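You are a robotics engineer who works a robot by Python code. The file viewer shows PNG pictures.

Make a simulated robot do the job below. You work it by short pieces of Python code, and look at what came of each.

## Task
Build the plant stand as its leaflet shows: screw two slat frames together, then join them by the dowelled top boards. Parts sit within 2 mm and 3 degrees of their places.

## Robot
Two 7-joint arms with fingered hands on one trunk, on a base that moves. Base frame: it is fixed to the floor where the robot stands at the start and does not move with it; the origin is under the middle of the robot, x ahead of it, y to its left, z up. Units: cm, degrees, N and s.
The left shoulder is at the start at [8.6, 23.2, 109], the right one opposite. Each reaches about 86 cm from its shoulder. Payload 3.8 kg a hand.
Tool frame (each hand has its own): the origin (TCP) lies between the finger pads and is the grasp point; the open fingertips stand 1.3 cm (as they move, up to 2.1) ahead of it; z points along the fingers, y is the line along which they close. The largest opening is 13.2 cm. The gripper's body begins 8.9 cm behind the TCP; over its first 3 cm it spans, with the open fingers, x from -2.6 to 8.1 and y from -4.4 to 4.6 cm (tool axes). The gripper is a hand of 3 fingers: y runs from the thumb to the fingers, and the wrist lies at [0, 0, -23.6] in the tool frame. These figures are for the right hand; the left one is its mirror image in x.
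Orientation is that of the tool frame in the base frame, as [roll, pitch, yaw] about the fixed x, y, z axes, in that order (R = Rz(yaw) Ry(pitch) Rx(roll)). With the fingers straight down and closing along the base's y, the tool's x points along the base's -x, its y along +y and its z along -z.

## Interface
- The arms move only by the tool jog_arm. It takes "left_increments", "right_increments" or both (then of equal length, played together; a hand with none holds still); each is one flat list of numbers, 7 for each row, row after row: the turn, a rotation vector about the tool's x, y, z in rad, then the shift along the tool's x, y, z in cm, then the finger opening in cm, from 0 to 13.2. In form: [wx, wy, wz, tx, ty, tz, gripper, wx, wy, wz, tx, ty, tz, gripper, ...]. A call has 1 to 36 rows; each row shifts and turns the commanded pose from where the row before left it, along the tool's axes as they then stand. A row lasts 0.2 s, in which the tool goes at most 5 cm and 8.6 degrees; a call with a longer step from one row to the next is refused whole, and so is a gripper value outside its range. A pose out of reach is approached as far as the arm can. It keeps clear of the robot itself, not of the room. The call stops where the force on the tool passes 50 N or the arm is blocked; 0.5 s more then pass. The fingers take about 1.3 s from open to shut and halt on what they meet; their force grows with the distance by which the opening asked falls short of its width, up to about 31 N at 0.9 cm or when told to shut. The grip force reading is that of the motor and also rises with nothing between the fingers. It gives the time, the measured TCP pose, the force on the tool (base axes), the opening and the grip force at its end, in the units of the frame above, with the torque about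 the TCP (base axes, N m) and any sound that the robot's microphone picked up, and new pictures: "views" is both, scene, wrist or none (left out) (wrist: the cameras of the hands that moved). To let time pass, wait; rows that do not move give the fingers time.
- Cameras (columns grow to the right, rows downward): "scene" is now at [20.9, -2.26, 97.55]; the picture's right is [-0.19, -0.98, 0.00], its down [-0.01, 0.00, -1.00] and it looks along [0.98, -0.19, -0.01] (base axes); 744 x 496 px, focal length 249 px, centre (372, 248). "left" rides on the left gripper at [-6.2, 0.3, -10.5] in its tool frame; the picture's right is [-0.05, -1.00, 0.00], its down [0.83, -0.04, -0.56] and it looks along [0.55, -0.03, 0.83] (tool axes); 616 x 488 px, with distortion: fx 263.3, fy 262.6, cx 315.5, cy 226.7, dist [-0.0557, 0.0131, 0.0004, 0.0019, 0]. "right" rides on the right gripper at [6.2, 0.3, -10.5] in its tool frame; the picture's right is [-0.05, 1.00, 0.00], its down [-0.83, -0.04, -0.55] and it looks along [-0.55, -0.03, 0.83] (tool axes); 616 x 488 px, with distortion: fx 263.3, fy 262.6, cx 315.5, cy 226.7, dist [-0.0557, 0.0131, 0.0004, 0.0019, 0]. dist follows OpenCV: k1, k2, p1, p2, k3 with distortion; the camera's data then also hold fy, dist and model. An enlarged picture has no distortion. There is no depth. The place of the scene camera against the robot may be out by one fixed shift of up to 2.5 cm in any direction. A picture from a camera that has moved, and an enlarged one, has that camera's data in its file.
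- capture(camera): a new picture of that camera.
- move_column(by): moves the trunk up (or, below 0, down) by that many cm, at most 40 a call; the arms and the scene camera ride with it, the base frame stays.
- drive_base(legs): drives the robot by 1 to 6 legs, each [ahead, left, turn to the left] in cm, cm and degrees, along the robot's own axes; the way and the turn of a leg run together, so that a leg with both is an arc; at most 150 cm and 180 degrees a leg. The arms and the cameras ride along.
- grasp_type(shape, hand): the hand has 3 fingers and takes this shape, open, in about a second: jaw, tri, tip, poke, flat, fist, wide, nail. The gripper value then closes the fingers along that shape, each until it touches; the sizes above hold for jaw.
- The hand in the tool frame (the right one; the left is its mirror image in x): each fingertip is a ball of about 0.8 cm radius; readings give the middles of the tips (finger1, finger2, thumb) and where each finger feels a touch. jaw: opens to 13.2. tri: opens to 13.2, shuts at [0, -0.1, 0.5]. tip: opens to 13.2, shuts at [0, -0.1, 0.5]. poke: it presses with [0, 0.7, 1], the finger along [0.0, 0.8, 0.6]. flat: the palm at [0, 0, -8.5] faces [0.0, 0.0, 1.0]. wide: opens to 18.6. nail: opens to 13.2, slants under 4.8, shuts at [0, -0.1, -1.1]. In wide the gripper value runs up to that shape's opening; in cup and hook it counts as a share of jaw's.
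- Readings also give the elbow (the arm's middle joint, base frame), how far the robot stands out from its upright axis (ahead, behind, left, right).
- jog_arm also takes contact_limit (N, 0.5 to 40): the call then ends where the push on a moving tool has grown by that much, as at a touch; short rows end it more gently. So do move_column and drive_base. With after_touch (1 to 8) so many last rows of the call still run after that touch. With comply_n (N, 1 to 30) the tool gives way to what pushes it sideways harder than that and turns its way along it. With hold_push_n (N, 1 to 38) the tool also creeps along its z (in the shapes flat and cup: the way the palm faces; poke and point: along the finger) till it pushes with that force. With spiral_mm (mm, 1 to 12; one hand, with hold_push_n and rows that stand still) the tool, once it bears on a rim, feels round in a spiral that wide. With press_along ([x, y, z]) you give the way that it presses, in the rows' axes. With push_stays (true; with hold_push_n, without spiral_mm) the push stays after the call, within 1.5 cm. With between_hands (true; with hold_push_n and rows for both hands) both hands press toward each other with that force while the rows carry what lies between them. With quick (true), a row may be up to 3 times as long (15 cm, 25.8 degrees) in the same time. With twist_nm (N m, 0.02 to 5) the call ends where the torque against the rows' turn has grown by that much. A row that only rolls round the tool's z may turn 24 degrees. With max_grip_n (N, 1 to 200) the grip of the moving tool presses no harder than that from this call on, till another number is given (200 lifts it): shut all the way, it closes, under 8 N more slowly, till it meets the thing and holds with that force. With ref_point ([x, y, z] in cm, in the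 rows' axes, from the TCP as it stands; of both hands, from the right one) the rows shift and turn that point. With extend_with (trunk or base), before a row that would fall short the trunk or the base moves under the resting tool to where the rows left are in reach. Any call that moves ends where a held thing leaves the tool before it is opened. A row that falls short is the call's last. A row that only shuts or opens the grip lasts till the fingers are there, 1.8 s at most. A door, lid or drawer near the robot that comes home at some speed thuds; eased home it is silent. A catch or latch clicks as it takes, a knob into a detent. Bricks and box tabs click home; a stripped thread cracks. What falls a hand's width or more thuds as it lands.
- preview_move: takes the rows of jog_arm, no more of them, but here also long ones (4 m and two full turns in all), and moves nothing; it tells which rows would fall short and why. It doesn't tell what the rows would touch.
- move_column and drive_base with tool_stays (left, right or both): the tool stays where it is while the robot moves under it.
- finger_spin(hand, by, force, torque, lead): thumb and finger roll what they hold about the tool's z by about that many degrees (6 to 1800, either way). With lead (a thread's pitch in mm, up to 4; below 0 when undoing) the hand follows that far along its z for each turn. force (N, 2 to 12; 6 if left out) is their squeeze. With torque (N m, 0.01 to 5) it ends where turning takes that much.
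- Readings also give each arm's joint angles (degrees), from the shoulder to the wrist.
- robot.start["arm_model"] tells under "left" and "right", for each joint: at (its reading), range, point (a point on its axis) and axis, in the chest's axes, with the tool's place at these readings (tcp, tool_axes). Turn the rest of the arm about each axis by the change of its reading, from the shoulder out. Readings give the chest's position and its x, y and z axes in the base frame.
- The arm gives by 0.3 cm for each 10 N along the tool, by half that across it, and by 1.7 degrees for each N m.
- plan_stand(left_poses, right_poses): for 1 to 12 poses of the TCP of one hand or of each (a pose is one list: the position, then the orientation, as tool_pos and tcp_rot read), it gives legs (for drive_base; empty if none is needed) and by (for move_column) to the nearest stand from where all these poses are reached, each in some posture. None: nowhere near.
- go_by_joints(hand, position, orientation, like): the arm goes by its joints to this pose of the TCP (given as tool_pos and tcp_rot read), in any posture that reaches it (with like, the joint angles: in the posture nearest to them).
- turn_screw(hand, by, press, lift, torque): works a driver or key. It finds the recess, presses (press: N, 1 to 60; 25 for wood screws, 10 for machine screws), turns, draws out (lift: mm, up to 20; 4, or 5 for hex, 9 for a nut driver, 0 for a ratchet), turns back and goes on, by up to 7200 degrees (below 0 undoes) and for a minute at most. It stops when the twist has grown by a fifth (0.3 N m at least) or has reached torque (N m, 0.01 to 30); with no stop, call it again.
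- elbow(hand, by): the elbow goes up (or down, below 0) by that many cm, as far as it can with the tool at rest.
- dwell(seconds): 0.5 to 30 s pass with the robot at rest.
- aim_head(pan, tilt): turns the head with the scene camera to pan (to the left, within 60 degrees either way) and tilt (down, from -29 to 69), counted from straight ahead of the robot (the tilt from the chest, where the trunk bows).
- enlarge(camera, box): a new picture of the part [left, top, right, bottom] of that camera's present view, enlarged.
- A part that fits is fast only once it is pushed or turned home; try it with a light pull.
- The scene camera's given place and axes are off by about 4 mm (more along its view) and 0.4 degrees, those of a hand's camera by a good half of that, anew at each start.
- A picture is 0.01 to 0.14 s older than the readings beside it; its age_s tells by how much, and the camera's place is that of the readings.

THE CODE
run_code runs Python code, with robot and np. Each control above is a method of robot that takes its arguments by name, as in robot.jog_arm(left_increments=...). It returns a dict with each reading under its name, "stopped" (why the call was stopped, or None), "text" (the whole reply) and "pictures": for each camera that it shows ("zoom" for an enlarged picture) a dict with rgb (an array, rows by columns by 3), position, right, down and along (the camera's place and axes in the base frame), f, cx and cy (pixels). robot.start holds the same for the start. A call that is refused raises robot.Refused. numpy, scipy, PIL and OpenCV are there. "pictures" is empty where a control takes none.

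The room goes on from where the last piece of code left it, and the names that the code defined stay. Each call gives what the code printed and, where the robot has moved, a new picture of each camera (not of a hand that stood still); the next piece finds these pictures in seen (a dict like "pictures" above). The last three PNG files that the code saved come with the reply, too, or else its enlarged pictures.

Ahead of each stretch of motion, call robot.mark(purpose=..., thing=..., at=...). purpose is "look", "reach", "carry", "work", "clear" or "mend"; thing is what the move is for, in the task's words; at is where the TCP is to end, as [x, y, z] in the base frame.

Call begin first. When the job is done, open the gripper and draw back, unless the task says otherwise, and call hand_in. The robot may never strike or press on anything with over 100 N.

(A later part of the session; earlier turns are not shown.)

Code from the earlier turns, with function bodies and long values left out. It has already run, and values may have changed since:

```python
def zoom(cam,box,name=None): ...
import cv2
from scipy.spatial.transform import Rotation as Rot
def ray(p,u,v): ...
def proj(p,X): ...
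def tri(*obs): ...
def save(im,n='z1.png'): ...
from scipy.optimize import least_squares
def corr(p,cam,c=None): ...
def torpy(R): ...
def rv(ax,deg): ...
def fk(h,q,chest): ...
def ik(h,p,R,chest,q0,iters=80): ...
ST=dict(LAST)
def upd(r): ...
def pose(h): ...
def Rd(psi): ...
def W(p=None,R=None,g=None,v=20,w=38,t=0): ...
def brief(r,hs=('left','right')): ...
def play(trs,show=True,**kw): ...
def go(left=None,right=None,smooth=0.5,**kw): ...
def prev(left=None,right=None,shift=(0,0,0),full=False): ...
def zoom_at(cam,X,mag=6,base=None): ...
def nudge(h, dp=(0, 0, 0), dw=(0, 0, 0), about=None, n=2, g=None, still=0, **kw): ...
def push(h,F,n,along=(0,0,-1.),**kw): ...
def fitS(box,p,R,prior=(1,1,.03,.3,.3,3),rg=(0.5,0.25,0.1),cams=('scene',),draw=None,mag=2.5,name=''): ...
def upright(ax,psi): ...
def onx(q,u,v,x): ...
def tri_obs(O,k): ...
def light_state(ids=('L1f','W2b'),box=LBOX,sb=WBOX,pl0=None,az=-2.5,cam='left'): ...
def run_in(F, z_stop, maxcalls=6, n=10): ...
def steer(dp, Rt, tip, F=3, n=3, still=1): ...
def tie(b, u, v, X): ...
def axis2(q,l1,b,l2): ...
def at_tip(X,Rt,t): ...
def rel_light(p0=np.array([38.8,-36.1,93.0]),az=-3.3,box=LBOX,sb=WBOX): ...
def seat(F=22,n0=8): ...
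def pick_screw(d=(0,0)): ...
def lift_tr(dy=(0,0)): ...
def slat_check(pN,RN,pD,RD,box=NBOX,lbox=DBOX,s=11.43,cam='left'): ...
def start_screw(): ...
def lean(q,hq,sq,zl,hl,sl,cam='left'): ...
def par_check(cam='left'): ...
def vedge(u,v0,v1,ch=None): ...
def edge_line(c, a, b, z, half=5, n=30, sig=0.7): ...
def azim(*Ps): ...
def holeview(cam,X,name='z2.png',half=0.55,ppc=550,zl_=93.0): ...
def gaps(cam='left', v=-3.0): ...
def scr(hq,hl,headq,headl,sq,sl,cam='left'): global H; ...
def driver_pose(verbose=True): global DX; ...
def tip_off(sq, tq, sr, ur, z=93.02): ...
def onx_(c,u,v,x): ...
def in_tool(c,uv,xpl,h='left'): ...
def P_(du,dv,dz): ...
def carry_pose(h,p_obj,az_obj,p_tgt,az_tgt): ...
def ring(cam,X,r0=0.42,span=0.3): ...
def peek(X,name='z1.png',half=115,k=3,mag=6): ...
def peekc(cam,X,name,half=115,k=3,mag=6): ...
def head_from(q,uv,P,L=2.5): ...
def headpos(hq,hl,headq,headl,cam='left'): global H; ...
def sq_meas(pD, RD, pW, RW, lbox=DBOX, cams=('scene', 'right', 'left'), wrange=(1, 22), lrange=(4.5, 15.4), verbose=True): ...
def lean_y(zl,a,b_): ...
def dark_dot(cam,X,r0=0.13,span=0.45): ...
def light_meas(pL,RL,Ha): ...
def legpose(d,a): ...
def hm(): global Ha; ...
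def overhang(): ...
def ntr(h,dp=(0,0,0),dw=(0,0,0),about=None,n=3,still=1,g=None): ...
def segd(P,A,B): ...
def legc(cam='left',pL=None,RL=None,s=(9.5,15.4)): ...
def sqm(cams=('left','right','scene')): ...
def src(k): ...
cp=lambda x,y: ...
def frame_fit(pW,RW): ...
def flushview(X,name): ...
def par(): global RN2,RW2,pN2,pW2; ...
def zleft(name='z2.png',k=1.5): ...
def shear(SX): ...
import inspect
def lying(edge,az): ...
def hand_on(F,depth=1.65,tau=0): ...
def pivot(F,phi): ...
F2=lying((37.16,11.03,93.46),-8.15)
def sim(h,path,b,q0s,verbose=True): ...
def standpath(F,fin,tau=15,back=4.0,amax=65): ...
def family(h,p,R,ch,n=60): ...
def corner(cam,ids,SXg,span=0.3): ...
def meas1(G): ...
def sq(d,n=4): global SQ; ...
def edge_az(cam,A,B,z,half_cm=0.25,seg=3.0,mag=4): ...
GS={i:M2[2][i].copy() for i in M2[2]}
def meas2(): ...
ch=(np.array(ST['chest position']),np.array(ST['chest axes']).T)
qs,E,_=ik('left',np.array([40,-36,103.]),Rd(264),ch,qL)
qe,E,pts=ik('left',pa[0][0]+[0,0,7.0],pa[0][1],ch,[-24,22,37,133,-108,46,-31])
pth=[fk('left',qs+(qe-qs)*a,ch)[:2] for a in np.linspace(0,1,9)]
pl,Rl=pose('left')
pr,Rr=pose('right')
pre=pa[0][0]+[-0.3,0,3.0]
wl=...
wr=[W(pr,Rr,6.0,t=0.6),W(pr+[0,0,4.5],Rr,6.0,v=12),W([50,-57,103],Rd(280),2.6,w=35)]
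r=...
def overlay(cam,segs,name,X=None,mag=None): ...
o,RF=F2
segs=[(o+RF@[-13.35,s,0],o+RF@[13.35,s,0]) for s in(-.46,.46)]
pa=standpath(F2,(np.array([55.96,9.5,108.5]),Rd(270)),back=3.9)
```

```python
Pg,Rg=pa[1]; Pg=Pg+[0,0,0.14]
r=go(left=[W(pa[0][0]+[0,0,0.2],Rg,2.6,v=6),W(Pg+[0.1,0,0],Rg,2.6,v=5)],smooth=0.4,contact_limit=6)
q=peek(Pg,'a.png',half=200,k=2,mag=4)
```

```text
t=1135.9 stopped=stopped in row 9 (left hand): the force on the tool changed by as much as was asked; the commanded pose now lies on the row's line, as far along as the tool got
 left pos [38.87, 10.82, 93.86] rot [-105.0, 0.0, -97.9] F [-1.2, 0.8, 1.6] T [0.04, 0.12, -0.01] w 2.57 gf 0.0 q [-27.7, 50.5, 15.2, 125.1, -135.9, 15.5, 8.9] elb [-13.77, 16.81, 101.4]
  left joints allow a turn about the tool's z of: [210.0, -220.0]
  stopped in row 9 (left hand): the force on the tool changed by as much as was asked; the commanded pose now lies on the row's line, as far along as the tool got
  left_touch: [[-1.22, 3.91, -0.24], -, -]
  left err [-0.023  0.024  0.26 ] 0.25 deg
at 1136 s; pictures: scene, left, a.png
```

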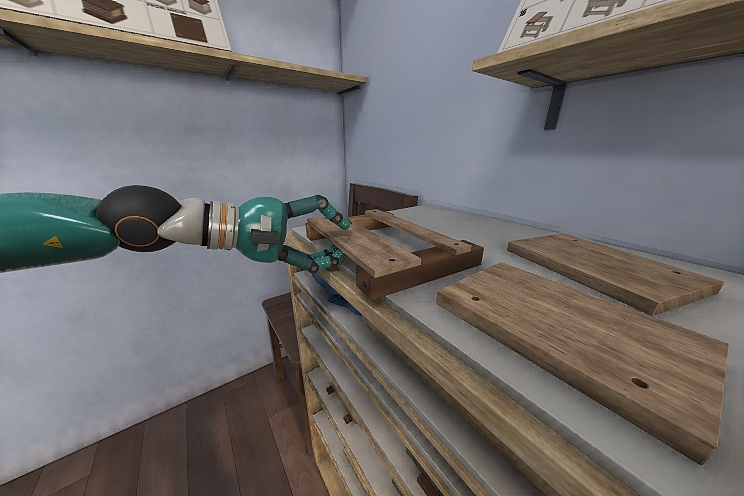

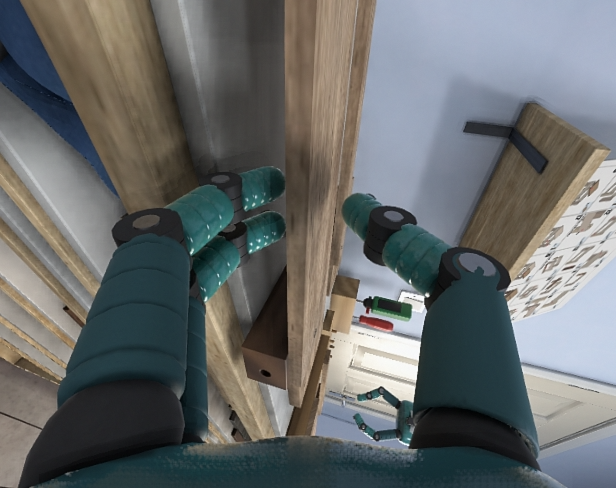

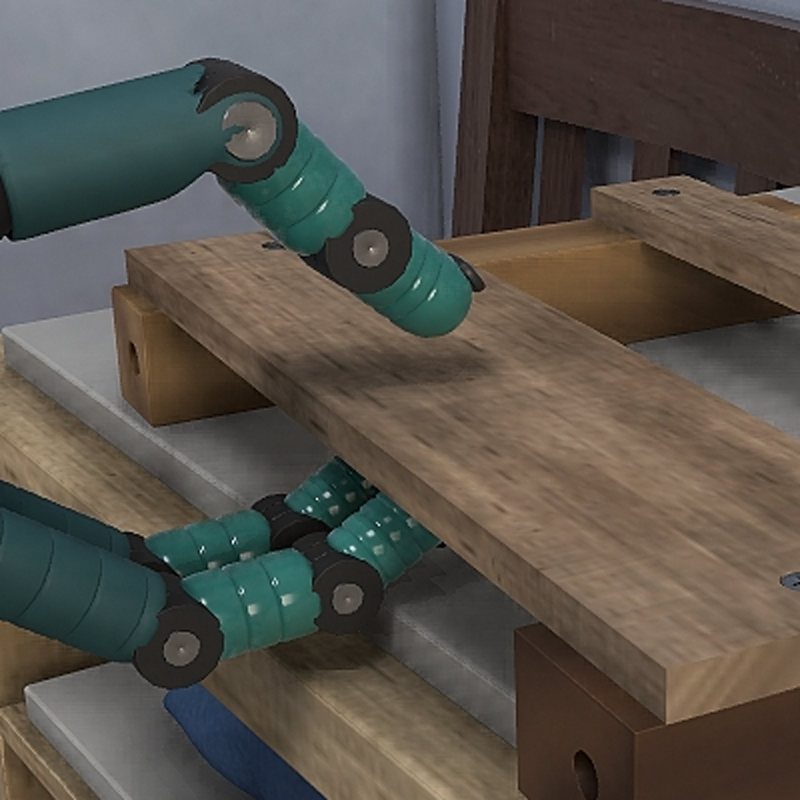

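```python
t=ntr('left',(0.15,0,-0.1),n=2,still=0,g=1.2); t+=[(t[-1][0],t[-1][1],0)]*3
r=play({'left':t}); print(ST['left_fingertips'])
q=peek(Pg,'a.png',half=200,k=2,mag=4)
```

```text
t=1138.0 stopped=None
 left pos [39.14, 10.86, 94.08] rot [-104.3, 0.3, -97.9] F [-1.1, -0.5, -0.1] T [-0.01, -0.02, 0.01] w 1.29 gf 31.0 q [-27.3, 50.2, 15.2, 125.0, -136.0, 15.3, 8.7] elb [-13.54, 16.81, 101.38]
  left joints allow a turn about the tool's z of: [210.0, -220.0]
  left_touch: [[-1.16, 0.73, 0.22], [1.15, 0.6, 0.25], [0.05, -0.27, 0.25]]
  left err [0.12 0.04 0.32] 0.76 deg
[[-1.22, 1.17, 0.39], [1.22, 1.13, 0.38], [0.03, -0.82, 0.04]]
at 1138 s; pictures: scene, left, a.png
```

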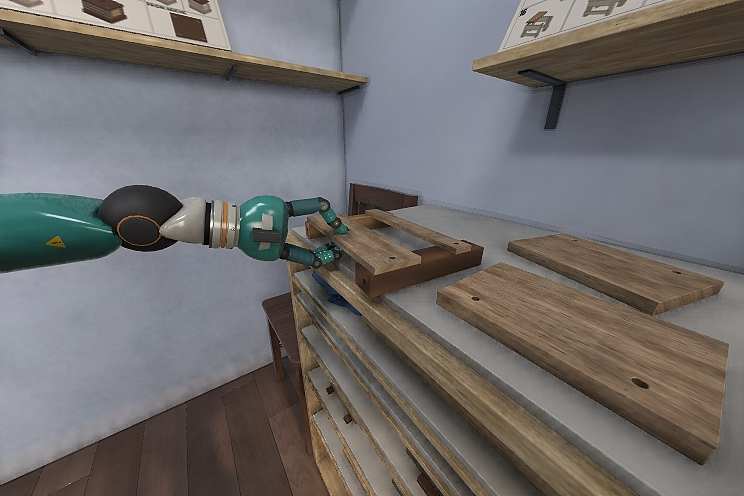

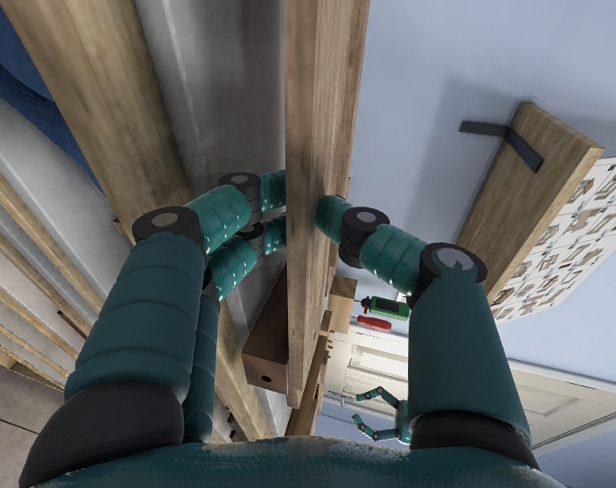

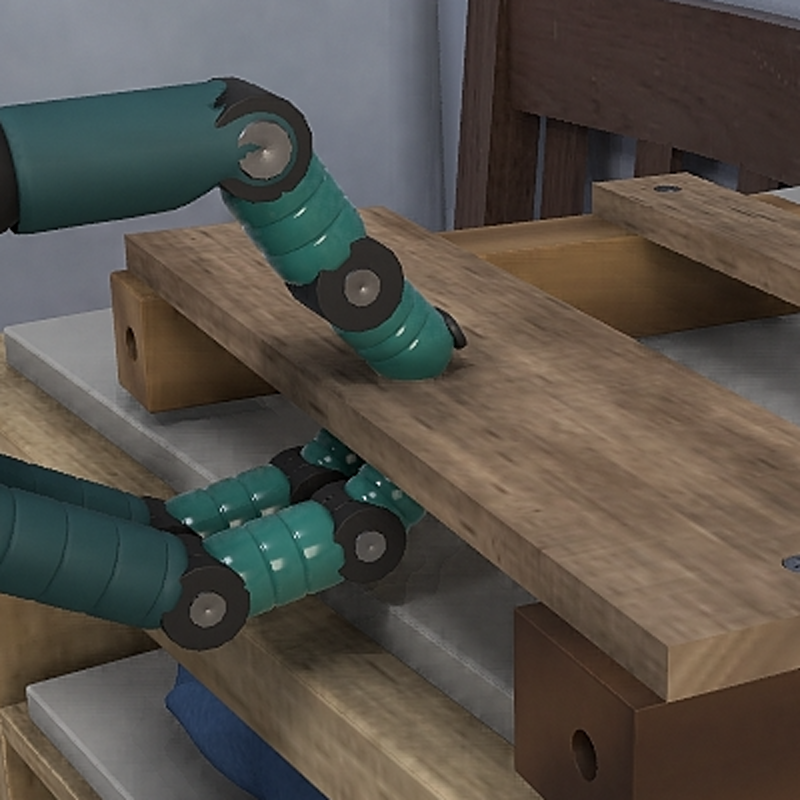

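```python
def uppath(F,depth,fin,tau0=15,amax=66):
    out=[]
    for a in (8,15,24,33,42,51,59,amax):
        out.append(hand_on(pivot(F,a),depth=depth,tau=max(0,tau0-a)))
    return out+[fin]
fin=(np.array([55.96,9.5,108.6]),Rd(270))
up=uppath(F2,1.95,fin)
wl=[W(p,R,v=9,w=24) for p,R in up]
r=prev(left=wl)
if 'every row' in r['text']:
    robot.mark(purpose='carry',thing='second slat frame',at=[55.96,9.5,107.5])
    r=go(left=wl,smooth=0.6)
```

```text
every row is in reach
left fingertips at the last pose, as now bent (base frame): [[54.9, 10.7, 108.0], [55.0, 8.3, 108.0], [56.9, 9.5, 108.4]]
t=1143.0 stopped=None
 left pos [55.87, 9.46, 108.65] rot [-180.0, 0.0, -89.9] F [0.1, 0.6, -4.6] T [0.04, 0.02, -0.02] w 1.22 gf 30.8 q [86.1, 59.5, -48.8, 50.7, -100.9, 109.0, 8.4] elb [27.26, 10.84, 123.08]
  left joints allow a turn about the tool's z of: [180.0, -160.0]
  left_touch: [[-1.08, 0.59, 0.29], [1.19, 0.67, 0.35], [0.04, -0.36, 0.18]]
  left err [-0.09 -0.04  0.05] 0.10 deg
at 1143 s; pictures: scene, left
```

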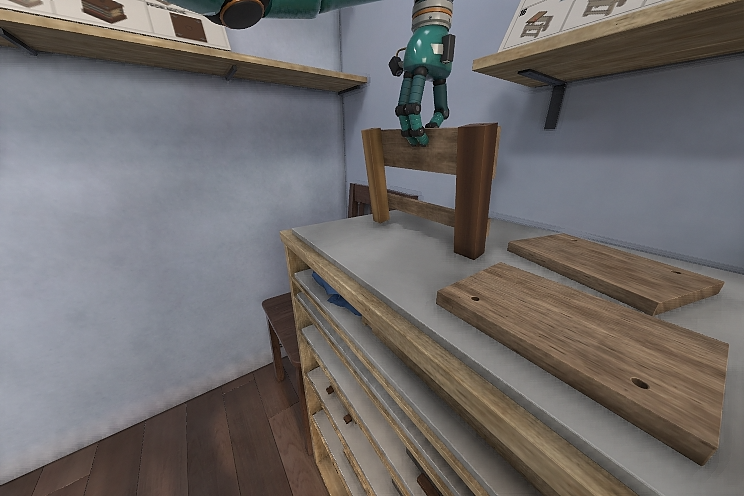

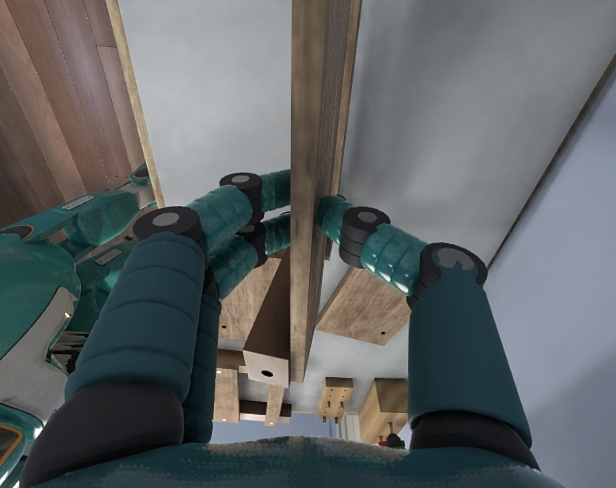

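```python
FBOX=[((-13.35,-0.46,0),(13.35,0.46,7.0)),((-13.35,-0.46,13.38),(13.35,0.46,16.48)),((9.34,0.46,-0.5),(13.34,3.46,19.4)),((-13.34,0.46,-0.5),(-10.64,3.46,19.4))]
FH=[np.array([11.79,1.96,-0.5]),np.array([-11.79,1.96,-0.5])]
FEET=[np.array([x,y,19.4]) for x in(13.34,-13.34) for y in(0.46,3.46)]
p,R=pose('left'); pF2,RF2=p-1.95*R[:,2],R.copy()
pF2,RF2=fitS(FBOX,pF2,RF2,prior=(.5,.5,.5,3,5,3),rg=(1.0,0.5,0.25,0.12),cams=('scene','left'),draw='a.png',mag=3,name='F2')
print('feet',[(pF2+RF2@f).round(2) for f in FEET]); print('holes',[(pF2+RF2@f).round(2) for f in FH]); print('in hand',R.T@(pF2-p),Rot.from_matrix(R.T@RF2).as_rotvec()*57.3)
```

```text
fit n [191, 194] mad [0.017, 0.003] sd [0.044 0.035 0.026 0.079 0.106 0.086] view corr [[-0.0, 0.0, -0.0, -0.0, -0.01, -0.0], [0.2, 0.05, -0.03, 0.04, 0.02, 0.2]]
F2 [ 56.166  10.119 110.917] [-178.528   -4.325  -90.396]
feet [array([56.1 , -4.65, 92.57]), array([53.1 , -4.63, 92.5 ]), array([56.29, 21.96, 90.56]), array([53.29, 21.97, 90.48])]
holes [array([ 54.11,  -1.59, 112.25]), array([ 54.27,  21.92, 110.48])]
in hand [-0.658 -0.297 -2.267] [1.453 4.331 0.44 ]
at 1145 s; pictures: a.png
```

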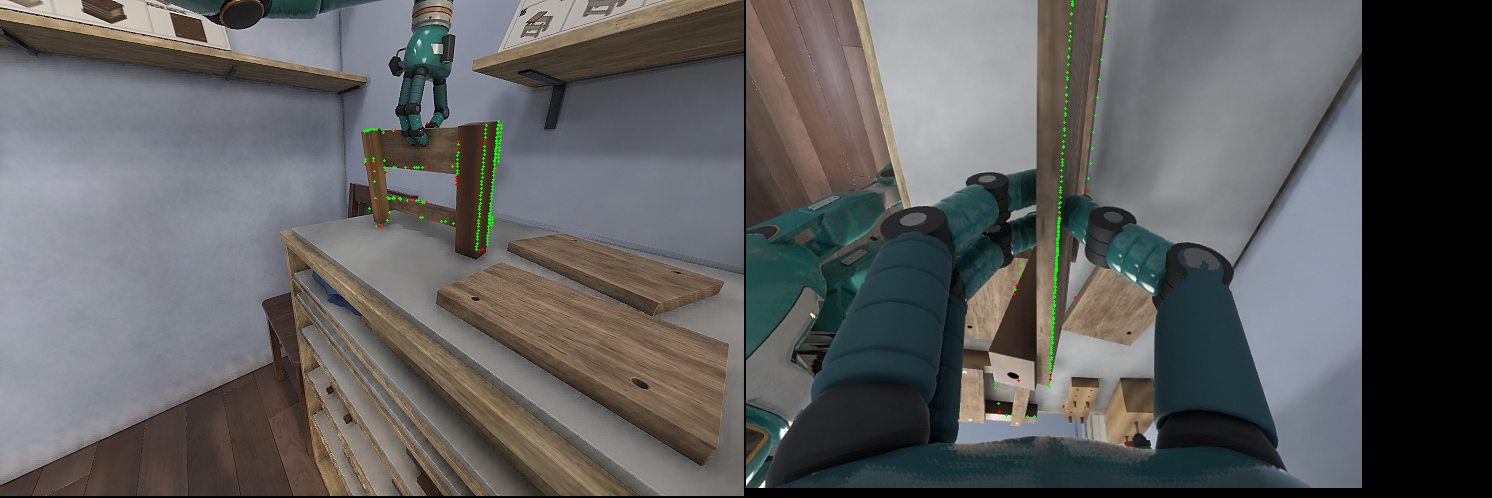

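```python
z1=zoom('scene',[340,105,580,265],'a.png')
z2=zoom('left',[200,300,400,458],'b.png')
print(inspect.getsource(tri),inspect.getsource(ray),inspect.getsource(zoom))
```

```text
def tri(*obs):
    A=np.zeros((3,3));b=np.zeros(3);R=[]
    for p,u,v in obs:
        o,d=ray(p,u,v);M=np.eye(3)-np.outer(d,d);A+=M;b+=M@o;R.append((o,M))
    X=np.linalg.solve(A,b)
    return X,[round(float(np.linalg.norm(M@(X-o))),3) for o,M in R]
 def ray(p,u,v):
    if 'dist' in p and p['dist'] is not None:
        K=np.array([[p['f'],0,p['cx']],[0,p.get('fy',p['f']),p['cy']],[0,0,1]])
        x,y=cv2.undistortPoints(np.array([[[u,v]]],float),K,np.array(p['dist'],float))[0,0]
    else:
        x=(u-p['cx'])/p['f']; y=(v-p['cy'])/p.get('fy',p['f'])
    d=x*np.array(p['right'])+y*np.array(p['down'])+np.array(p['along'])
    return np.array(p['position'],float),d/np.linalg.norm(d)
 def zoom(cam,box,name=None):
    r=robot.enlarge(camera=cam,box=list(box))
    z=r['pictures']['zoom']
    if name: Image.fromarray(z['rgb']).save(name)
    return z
at 1145 s; pictures: a.png, b.png
```

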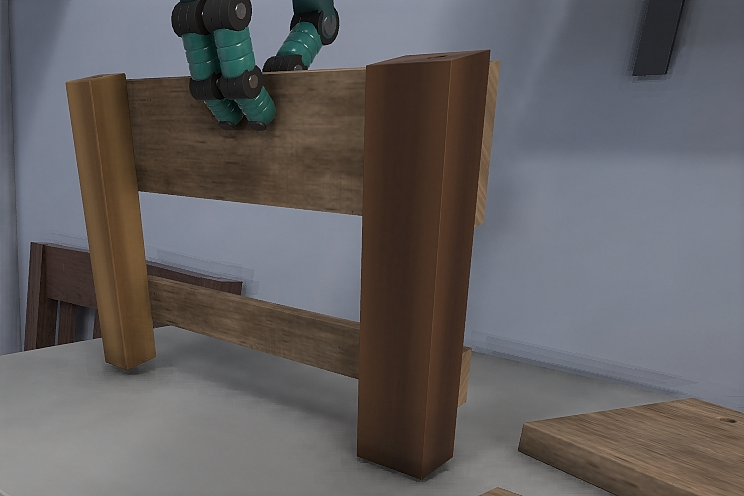

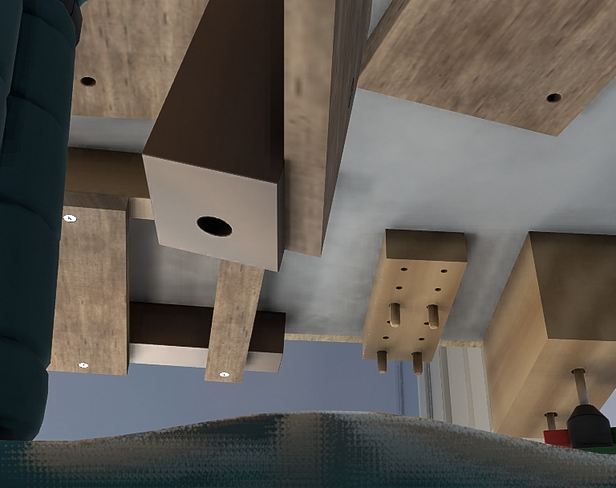

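```python
def pnp(obs,p,R,prior=None,verbose=True):
    p=np.array(p,float)
    def PR(x): return p+x[:3],Rot.from_rotvec(np.radians(x[3:])).as_matrix()@R
    def res(x):
        pp,RR=PR(x); r=[]
        for c,L,(u,v) in obs:
            o,d=ray(c,u,v); w=pp+RR@np.array(L)-o; r+=list(w-(w@d)*d)
        if prior is not None: r+=list(0.05*x/np.array(prior))
        return np.array(r)
    s=least_squares(res,np.zeros(6)); pp,RR=PR(s.x)
    if verbose: print('res',np.linalg.norm(res(s.x)[:3*len(obs)].reshape(-1,3),axis=1).round(2),pp,torpy(RR))
    return pp,RR
c1=corr(z1,'scene'); c2=corr(z2,'left')
ob=[(c1,(9.34,3.46,-.5),(366,65)),(c1,(13.34,3.46,-.5),(452,61)),(c1,(13.34,.46,-.5),(490,50)),(c1,(9.34,3.46,19.4),(357,456)),(c1,(13.34,3.46,19.4),(422,479)),(c1,(13.34,.46,19.4),(453,456)),
(c1,(-13.34,3.46,-.5),(66,82)),(c1,(-10.64,3.46,-.5),(89,80)),(c1,(-10.64,.46,-.5),(125,73)),(c1,(-13.34,3.46,19.4),(105,362)),(c1,(-10.64,3.46,19.4),(126,370)),(c1,(-10.64,.46,19.4),(156,356)),
(c2,(9.34,3.46,-.5),(143,154)),(c2,(9.34,.46,-.5),(277,183)),(c2,(13.34,.46,-.5),(279,272)),(c2,(13.34,3.46,-.5),(160,244)),(c2,(11.79,1.96,-.5),(214,226))]
p,R=pose('left'); pF2,RF2=pnp(ob,p-1.95*R[:,2],R)
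def finfo(pF,RF,h=None):
    print('feet',[(pF+RF@f).round(2) for f in FEET]); print('holes',[(pF+RF@f).round(2) for f in FH])
    if h: p,R=pose(h); print('in hand',R.T@(pF-p),Rot.from_matrix(R.T@RF).as_rotvec()*57.3)
finfo(pF2,RF2,'left')
pF2,RF2=fitS(FBOX,pF2,RF2,prior=(.3,.3,.3,1,1,1),rg=(0.2,0.12),cams=('scene','left'),draw='a.png',mag=3,name='F2'); finfo(pF2,RF2,'left')
```

```text
res [0.05 0.08 0.11 0.1  0.04 0.03 0.11 0.04 0.06 0.04 0.07 0.07 0.07 0.04 0.04 0.05 0.04] [ 55.085   9.32  110.16 ] [-169.559    0.653  -90.114]
feet [array([58.12, -3.81, 90.85]), array([55.17, -3.8 , 90.3 ]), array([58.18, 22.87, 91.15]), array([55.23, 22.88, 90.61])]
holes [array([ 53.04,  -2.47, 110.16]), array([ 53.09,  21.11, 110.43])]
in hand [ 0.139  0.785 -1.51 ] [10.443 -0.632  0.273]
fit n [487, 240] mad [0.023, 0.006] sd [0.031 0.026 0.023 0.037 0.064 0.052] view corr [[0.0, 0.0, -0.01, -0.0, -0.0, 0.0], [0.11, -0.17, -0.17, 0.04, -0.06, 0.14]]
F2 [ 55.151   9.397 110.162] [-169.39     0.741  -90.332]
feet [array([58.19, -3.71, 90.84]), array([55.25, -3.69, 90.29]), array([58.35, 22.97, 91.18]), array([55.4 , 22.99, 90.63])]
holes [array([ 53.06,  -2.38, 110.14]), array([ 53.2 ,  21.2 , 110.45])]
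in hand [ 0.062  0.719 -1.512] [10.613 -0.699  0.499]
at 1145 s; pictures: a.png
```

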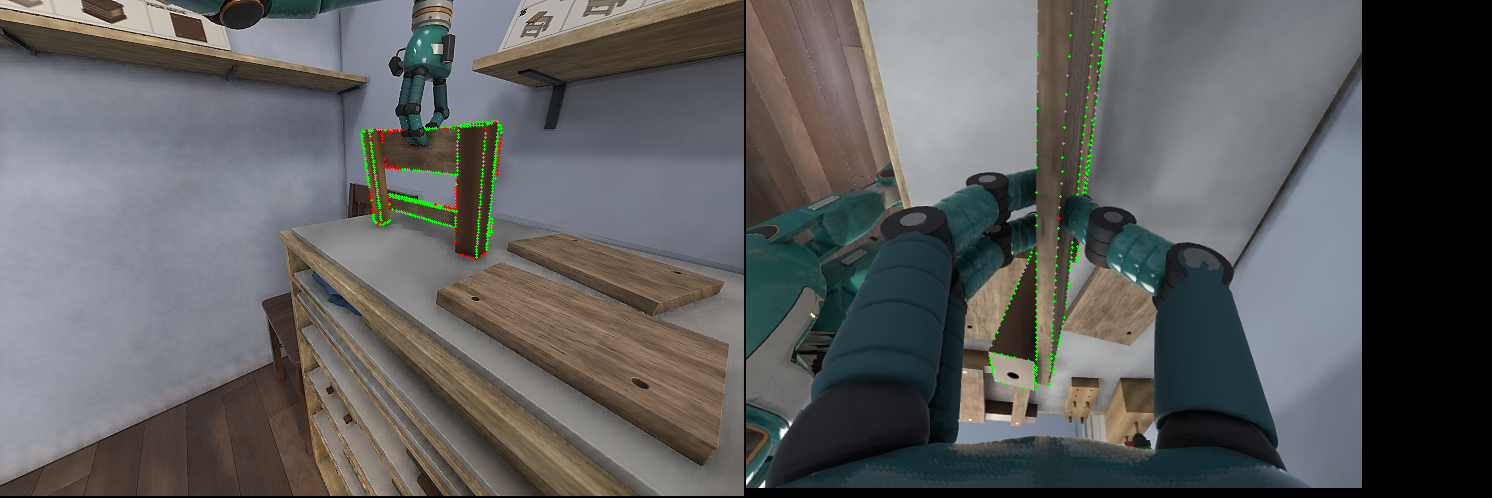

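```python
p,R=pose('left')
R2=rv([0,0,1],0.2)@rv([1,0,0],-0.7)@R
r=go(left=[W(p+[-2.75,0.1,0.1],R2,v=4)],smooth=0.4,show=False)
r=nudge('left',(0,0,-0.9),n=6,contact_limit=2.5)
r=upd(robot.dwell(seconds=0.5)); brief(r,('left',))
p2,R2=pose('left'); pF2,RF2=fitS(FBOX,pF2+(p2-p),rv([0,0,1],0.2)@rv([1,0,0],-0.7)@RF2,prior=(.3,.3,.3,1,1,1),rg=(0.35,0.2,0.12),cams=('scene','left'),draw='a.png',mag=3,name='F2'); finfo(pF2,RF2,'left')
```

```text
t=1147.9 stopped=stopped in row 6 (left hand): the force on the tool changed by as much as was asked; the commanded pose now lies on the row's line, as far along as the tool got
 left pos [53.02, 9.61, 108.77] rot [180.0, -0.8, -89.9] F [-0.3, -0.7, -4.4] T [0.05, 0.0, 0.02] w 1.11 gf 31.6 q [85.1, 67.1, -54.5, 61.8, -91.4, 106.5, 13.9] elb [24.33, 14.1, 124.19]
  left joints allow a turn about the tool's z of: [180.0, -160.0]
  stopped in row 6 (left hand): the force on the tool changed by as much as was asked; the commanded pose now lies on the row's line, as far along as the tool got
  left_touch: [[-1.18, 0.58, 0.4], [1.16, 0.57, 0.36], [0.04, -0.29, 0.23]]
  left err [-0.17 -0.18  0.92] 0.10 deg
t=1148.4 stopped=None
 left pos [53.1, 9.65, 109.01] rot [180.0, -0.8, -89.9] F [0.0, 0.3, -3.6] T [-0.01, -0.03, -0.03] w 1.10 gf 31.0 q [85.5, 67.0, -54.5, 61.4, -91.5, 106.8, 13.7] elb [24.55, 13.47, 124.18]
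  left_touch: [[-1.13, 0.65, 0.27], [1.2, 0.61, 0.32], [-0.06, -0.37, 0.23]]
fit n [496, 228] mad [0.024, 0.005] sd [0.03  0.027 0.022 0.037 0.061 0.051] view corr [[0.0, 0.01, -0.0, -0.01, 0.0, 0.01], [0.01, -0.14, -0.26, 0.03, 0.05, 0.1]]
F2 [ 52.485   9.641 110.456] [-169.701   -0.077  -90.201]
feet [array([55.45, -3.74, 91.3 ]), array([52.5 , -3.73, 90.77]), array([55.55, 22.94, 91.27]), array([52.6 , 22.95, 90.73])]
holes [array([ 50.43,  -2.14, 110.61]), array([ 50.51,  21.44, 110.58])]
in hand [ 0.028  0.615 -1.445] [10.297 -0.694  0.365]
at 1149 s; pictures: scene, left, a.png
```

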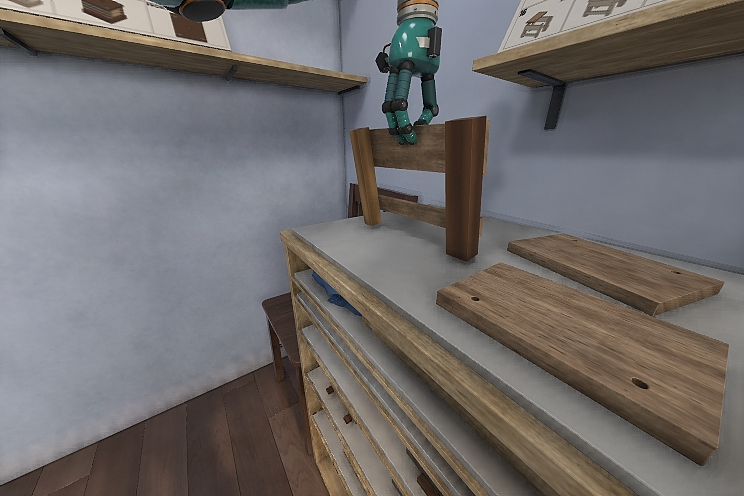

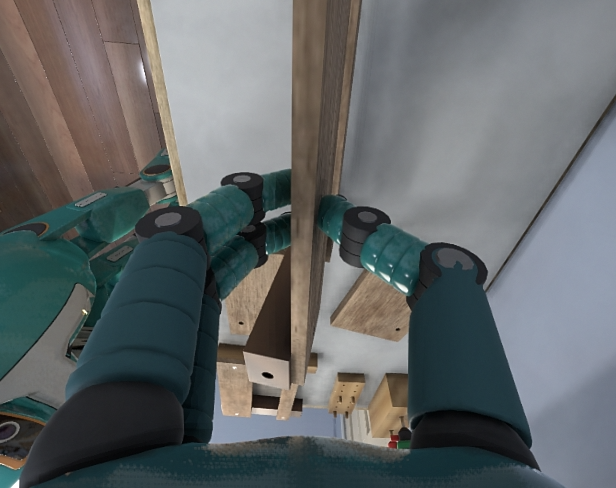

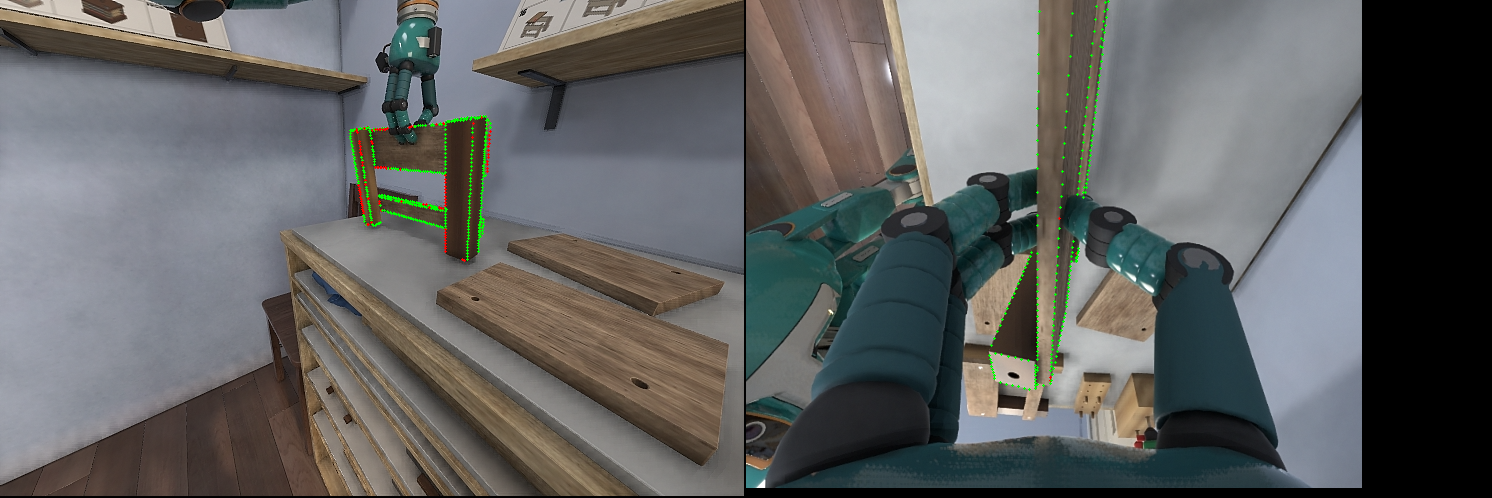

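```python
p,R=pose('left'); rel=np.array([0.25,0,17.96])
tr=[(p,R,0)]+[(p+[0,0,-1.0*a],R,0) for a in(.4,.8,1,1)]
for a in np.linspace(0,10.3,8)[1:]:
    tr.append((p+[0,0,-1.0]+rv([0,1,0],a)@rel-rel,R,0))
tr+=[tr[-1]]*2
r=play({'left':tr})
p2,R2=pose('left'); RF=Rd(270); pF2,RF2=fitS(FBOX,np.array([56.0,9.62,109.4]),RF,prior=(.3,.3,.3,2,1,1),rg=(0.4,0.2,0.12),cams=('scene','left'),draw='a.png',mag=3,name='F2'); finfo(pF2,RF2,'left')
z1=zoom('scene',[340,105,580,265],'b.png')
```

```text
t=1151.2 stopped=None
 left pos [56.18, 9.61, 107.89] rot [179.8, -0.9, -90.0] F [0.6, -0.6, 4.1] T [0.07, 0.09, 0.04] w 1.10 gf 30.3 q [88.7, 59.9, -57.0, 47.7, -94.9, 105.2, 6.9] elb [27.6, 10.53, 124.08]
  left joints allow a turn about the tool's z of: [180.0, -160.0]
  left_touch: [[-1.16, 0.43, 0.42], [1.2, 0.5, 0.46], [-0.02, -0.34, 0.22]]
  left err [-0.127 -0.04   0.214] 0.25 deg
fit n [444, 135] mad [0.024, 0.007] sd [0.032 0.027 0.023 0.038 0.074 0.055] view corr [[0.01, 0.0, -0.0, -0.0, 0.01, 0.0], [-0.1, -0.1, -0.19, 0.02, -0.03, 0.02]]
F2 [ 56.021   9.564 109.495] [-179.83    -0.057  -90.164]
feet [array([55.58, -3.79, 90.11]), array([52.58, -3.79, 90.1 ]), array([55.66, 22.89, 90.08]), array([52.66, 22.89, 90.07])]
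holes [array([ 54.03,  -2.22, 110.  ]), array([ 54.09,  21.36, 109.98])]
in hand [ 0.071  0.165 -1.603] [ 0.369 -0.843  0.163]
at 1151 s; pictures: scene, left, a.png, b.png
```

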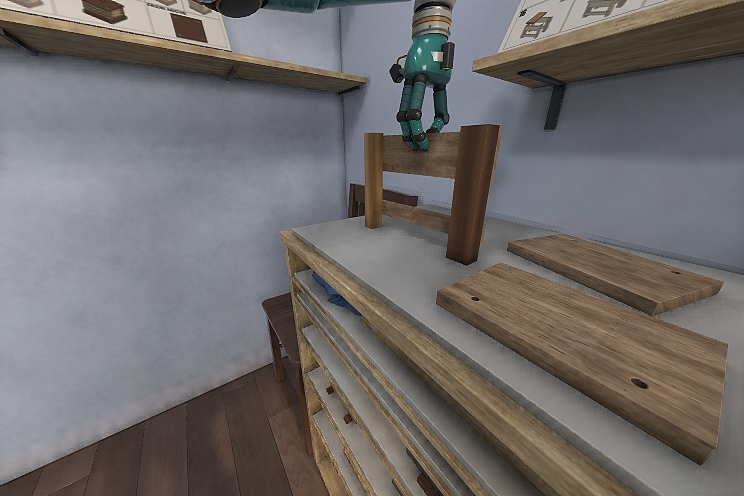

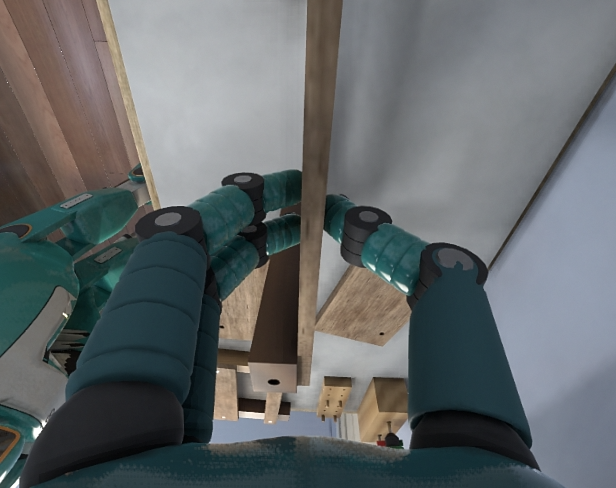

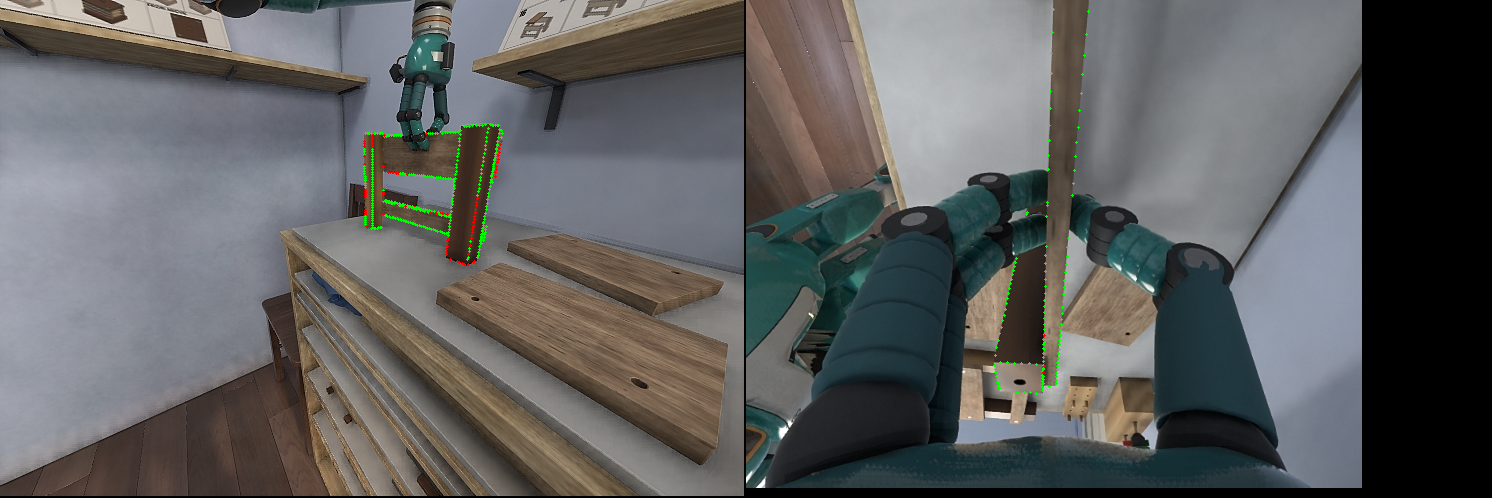

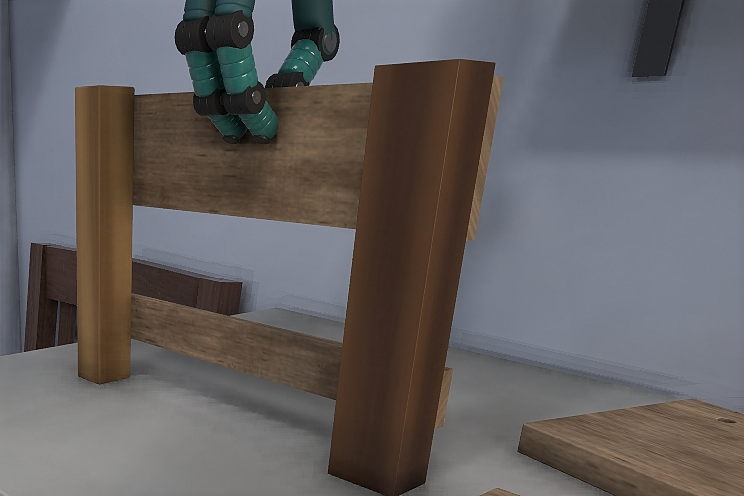

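```python
p,R=pose('left')
robot.mark(purpose='clear',thing='second slat frame',at=[48,8,114.5])
r=go(left=[W(p+[0,0,0.2],R,2.0,t=0.5),W(p+[0,0,0.3],R,4.0,t=0.5),W(p+[-0.1,0,4.6],R,4.0,v=8),W([48,8,114.5],Rd(270),4.0,v=12)],smooth=0.4)
pF2,RF2=fitS(FBOX,pF2,RF2,prior=(.3,.3,.3,2,1,1),rg=(0.3,0.2,0.12),cams=('scene','left'),draw='a.png',mag=3,name='F2'); finfo(pF2,RF2)
```

```text
t=1157.2 stopped=None
 left pos [48.45, 8.03, 114.18] rot [180.0, 0.1, -90.0] F [0.4, 0.6, -0.3] T [0.01, -0.01, -0.01] w 3.90 gf 0.1 q [94.9, 76.4, -65.5, 75.0, -79.9, 107.1, 21.9] elb [20.75, 15.8, 128.6]
  left joints allow a turn about the tool's z of: [190.0, -150.0]
  left err [ 0.45  0.03 -0.32] 0.10 deg
fit n [446, 292] mad [0.02, 0.011] sd [0.031 0.027 0.023 0.037 0.067 0.056] view corr [[0.0, 0.0, -0.0, -0.0, 0.0, 0.01], [-0.01, -0.03, -0.06, -0.09, 0.16, 0.03]]
F2 [ 56.37    9.624 109.494] [-179.953   -0.104  -90.083]
feet [array([55.91, -3.75, 90.12]), array([52.91, -3.75, 90.12]), array([55.95, 22.93, 90.07]), array([52.95, 22.93, 90.07])]
holes [array([ 54.39,  -2.16, 110.01]), array([ 54.43,  21.42, 109.97])]
at 1157 s; pictures: scene, right, left, a.png
```

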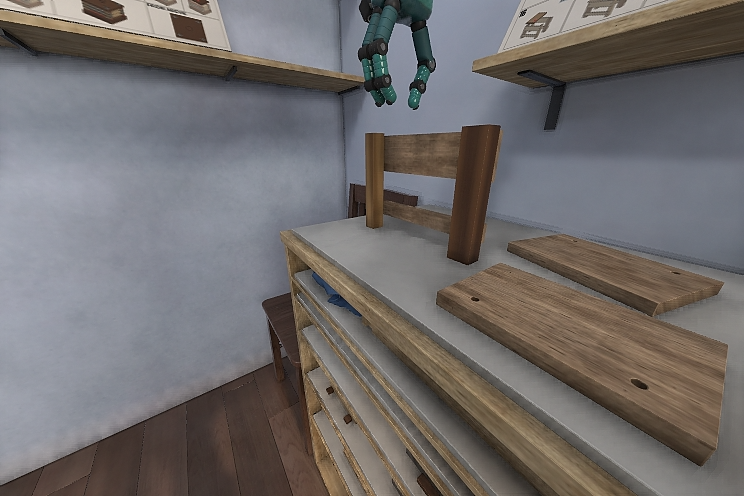

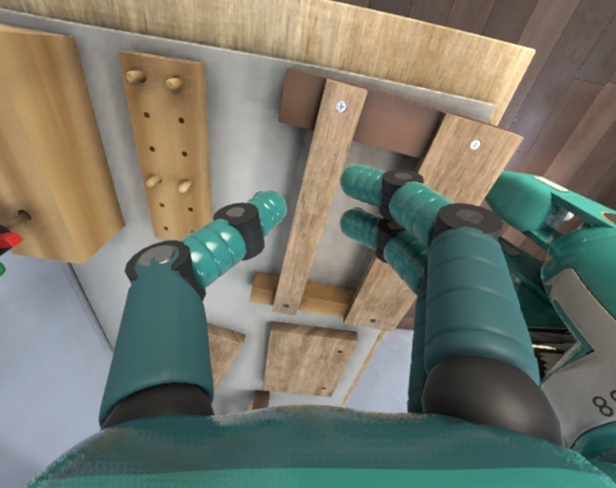

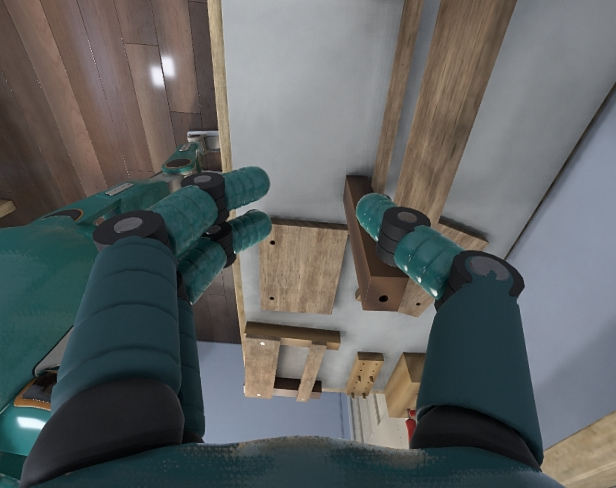

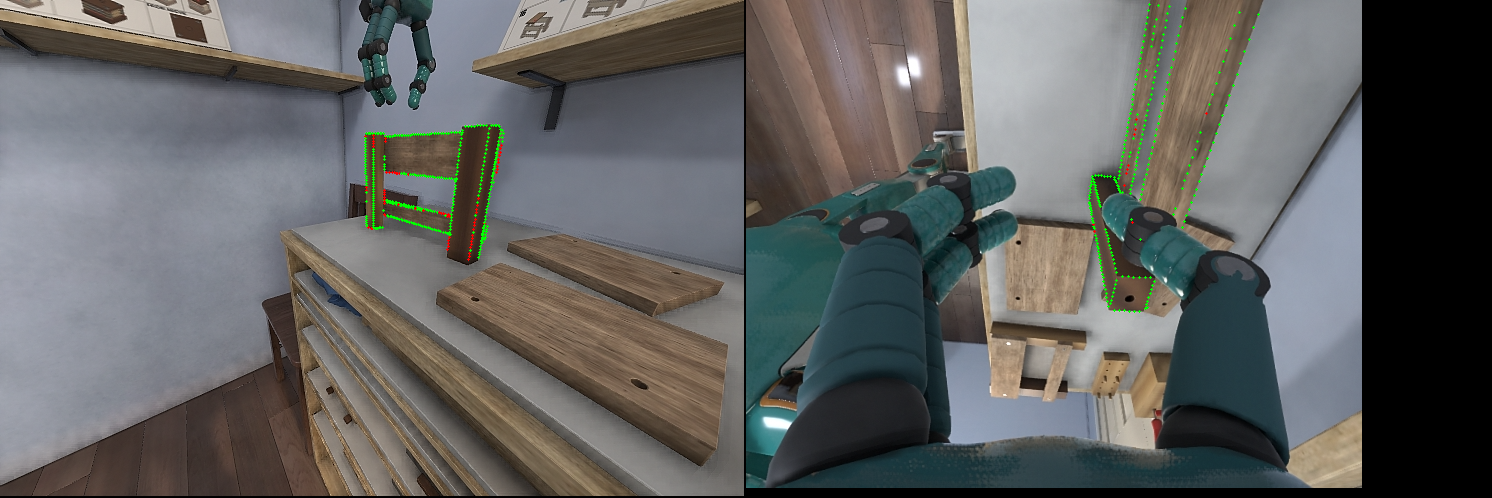

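```python
print(ST['chest position'],ST['chest axes'],ST['robot x, y, heading'],pose('right')[0],ST['right_joint angles'],ST['trunk travel left (down, up)'])
print(r['text'])
mid=(GS[0]+GS[1])/2; az1=-6.4
F1=lying((mid[0]-3.5*np.cos(np.radians(az1)),mid[1]-3.5*np.sin(np.radians(az1)),93.46),az1); print(F1[0])
b0=np.array([*ST['robot x, y, heading'][:2],0])
def rpath(b):
    p0,R0=hand_on(F1,tau=15); u=F1[1][:,2]
    pre=p0-3.9*u
    def ori(zv,ref):
        zv=np.array(zv,float); zv/=np.linalg.norm(zv); y=ref-zv*(ref@zv); y/=np.linalg.norm(y); return np.c_[np.cross(y,zv),y,zv]
    M=np.diag([1,-1,1.]); mir=lambda R: M@R@np.diag([-1,1,1.])
    dz=rv([0,0,1],-10)
    w=[W([44,-24,103.5],mir(pth[4][1])),W([43,-29,103],mir(pth[5][1])),W([41,-34,101.5],mir(pth[6][1])),W([37.5,-41,100],dz@mir(pth[7][1])),W(pre+[-0.3,0,4.5],R0),W(pre+[0,0,0.4],R0),W(p0+[0,0,0.4],R0)]
    w+=[W(p,R) for p,R in uppath(F1,1.95,(np.array([50,-45,110.5]),Rd(270)))]
    w+=[W([45,-33,110.5],Rd(360)),W([42,-20,110.5],Rd(450)),W([42.5,9.6,110.5],Rd(450)),W([39.4,9.6,107.8],Rd(450))]
    return w
for b in [(-4,-1),(-3,1),(-3,-3)]:
    print(b); prev(right=rpath(b),shift=np.array([b[0],b[1],0])-b0)
```

```text
[-2.81, -32.18, 118.64] [[0.9942, 0.0007, -0.108], [-0.0007, 1.0, 0.0], [0.108, 0.0001, 0.9942]] [-1.06, -31.93, -0.0] [ 49.94 -57.09 104.55] [93.0, 64.1, -72.5, 87.5, -80.3, 92.7, 33.6] [-48.3, -0.2]
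time_s: 1157.2
left_tool_pos: [48.45, 8.03, 114.18]
left_tcp_rot: [180.0, 0.1, -90.0]
left_force: [0.4, 0.6, -0.3]
left_wrist_torque: [0.01, -0.01, -0.01]
left_grip_width: 3.9
left_grasp_force: 0.1
left_shape: jaw
left_fingertips: [[-1.15, 2.76, 0.53], [1.19, 2.8, 0.55], [0.02, -2.91, 0.41]]
left_joint angles: [94.9, 76.4, -65.5, 75.0, -79.9, 107.1, 21.9]
left_elbow: [20.75, 15.8, 128.6]
right_tool_pos: [49.94, -57.09, 104.55]
right_tcp_rot: [-179.0, 0.3, -79.9]
right_force: [-0.8, -0.4, 0.6]
right_wrist_torque: [0.0, 0.0, 0.0]
right_grip_width: 2.62
right_grasp_force: 0.1
right_shape: jaw
right_fingertips: [[1.13, 2.1, 0.49], [-1.22, 2.08, 0.5], [0.01, -2.22, 0.34]]
right_joint angles: [93.0, 64.1, -72.5, 87.5, -80.3, 92.7, 33.6]
right_elbow: [25.89, -75.51, 125.92]
left joints allow a turn about the tool's z of: [190.0, -150.0]
trunk travel left (down, up): [-48.3, -0.2]
robot x, y, heading: [-1.06, -31.93, -0.0]
stands out: [57.2, 28.0, 54.5, 50.7]
chest position: [-2.81, -32.18, 118.64]
chest axes: [[0.9942, 0.0007, -0.108], [-0.0007, 1.0, 0.0], [0.108, 0.0001, 0.9942]]
head pan, tilt: [51.6, 22.0]
[ 34.997 -46.67   93.46 ]
(-4, -1)
right hand would fall short: row 17, 18, 19, 20 (row 17: joint 7 at its end (1 is at the shoulder); short by 12.6 cm and 87.0 degrees; another posture of the arm reaches the last pose; with extend_with the robot looks for a place from which the rows are in reach)
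right fingertips at the last pose, as now bent (base frame): [[44.5, -20.2, 106.8], [44.5, -22.6, 106.8], [40.2, -21.4, 107.0]]
(-3, 1)
right hand would fall short: row 16, 17, 18, 19, 20 (row 16: joint 1, 7 at its end (1 is at the shoulder); short by 2.5 cm and 13.0 degrees; another posture of the arm reaches the last pose; with extend_with the robot looks for a place from which the rows are in reach)
right fingertips at the last pose, as now bent (base frame): [[43.5, -22.2, 106.8], [43.5, -24.6, 106.8], [39.2, -23.4, 107.0]]
(-3, -3)
right hand would fall short: row 17, 18, 19, 20 (row 17: joint 7 at its end (1 is at the shoulder); short by 11.4 cm and 79.0 degrees; another posture of the arm reaches the last pose; with extend_with the robot looks for a place from which the rows are in reach)
right fingertips at the last pose, as now bent (base frame): [[43.5, -18.2, 106.8], [43.5, -20.6, 106.8], [39.2, -19.4, 107.0]]
at 1157 s; pictures: scene
```

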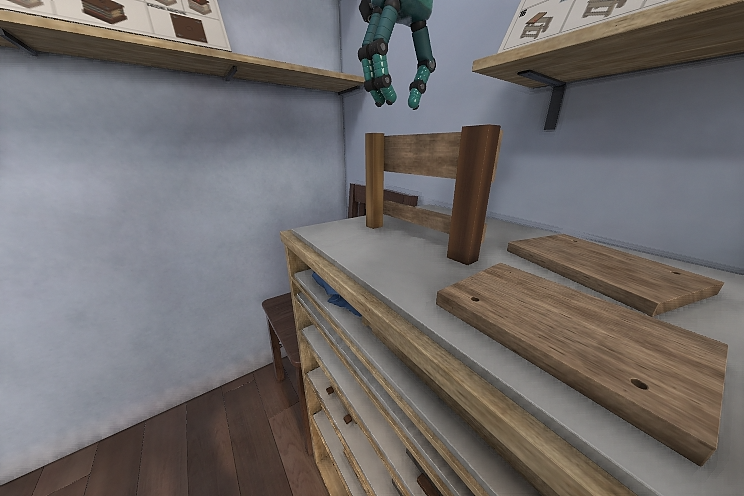

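```python
def rpath2(b,way=-1):
    w=rpath(b)[:-4]
    w+=[W([45,-33,110.5],Rd(270+way*90)),W([42,-20,110.5],Rd(270+way*180)),W([42.5,9.6,110.5],Rd(270+way*180)),W([39.4,9.6,107.8],Rd(270+way*180)),W([39.4,9.6,114],Rd(270+way*180))]
    return w
for b in [(-4,-1),(-3,-3),(-3,-6),(-2,-4)]:
    print(b); prev(right=rpath2(b),shift=np.array([b[0],b[1],0])-b0)
```

```text
(-4, -1)
every row is in reach
right fingertips at the last pose, as now bent (base frame): [[44.7, -20.2, 113.0], [44.7, -22.6, 113.0], [40.4, -21.4, 113.1]]
(-3, -3)
every row is in reach
right fingertips at the last pose, as now bent (base frame): [[43.6, -18.2, 113.0], [43.7, -20.6, 113.0], [39.4, -19.4, 113.2]]
(-3, -6)
right hand would fall short: row 16, 17, 18, 19, 20, 21 (row 16: joint 1, 2 at its end (1 is at the shoulder); short by 1.2 cm and 6.0 degrees; another posture of the arm reaches the last pose; with extend_with the robot looks for a place from which the rows are in reach)
right fingertips at the last pose, as now bent (base frame): [[43.6, -15.2, 113.0], [43.7, -17.6, 113.0], [39.4, -16.4, 113.2]]
(-2, -4)
every row is in reach
right fingertips at the last pose, as now bent (base frame): [[42.6, -17.2, 113.0], [42.6, -19.6, 113.0], [38.3, -18.4, 113.2]]
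at 1157 s; pictures: scene
```

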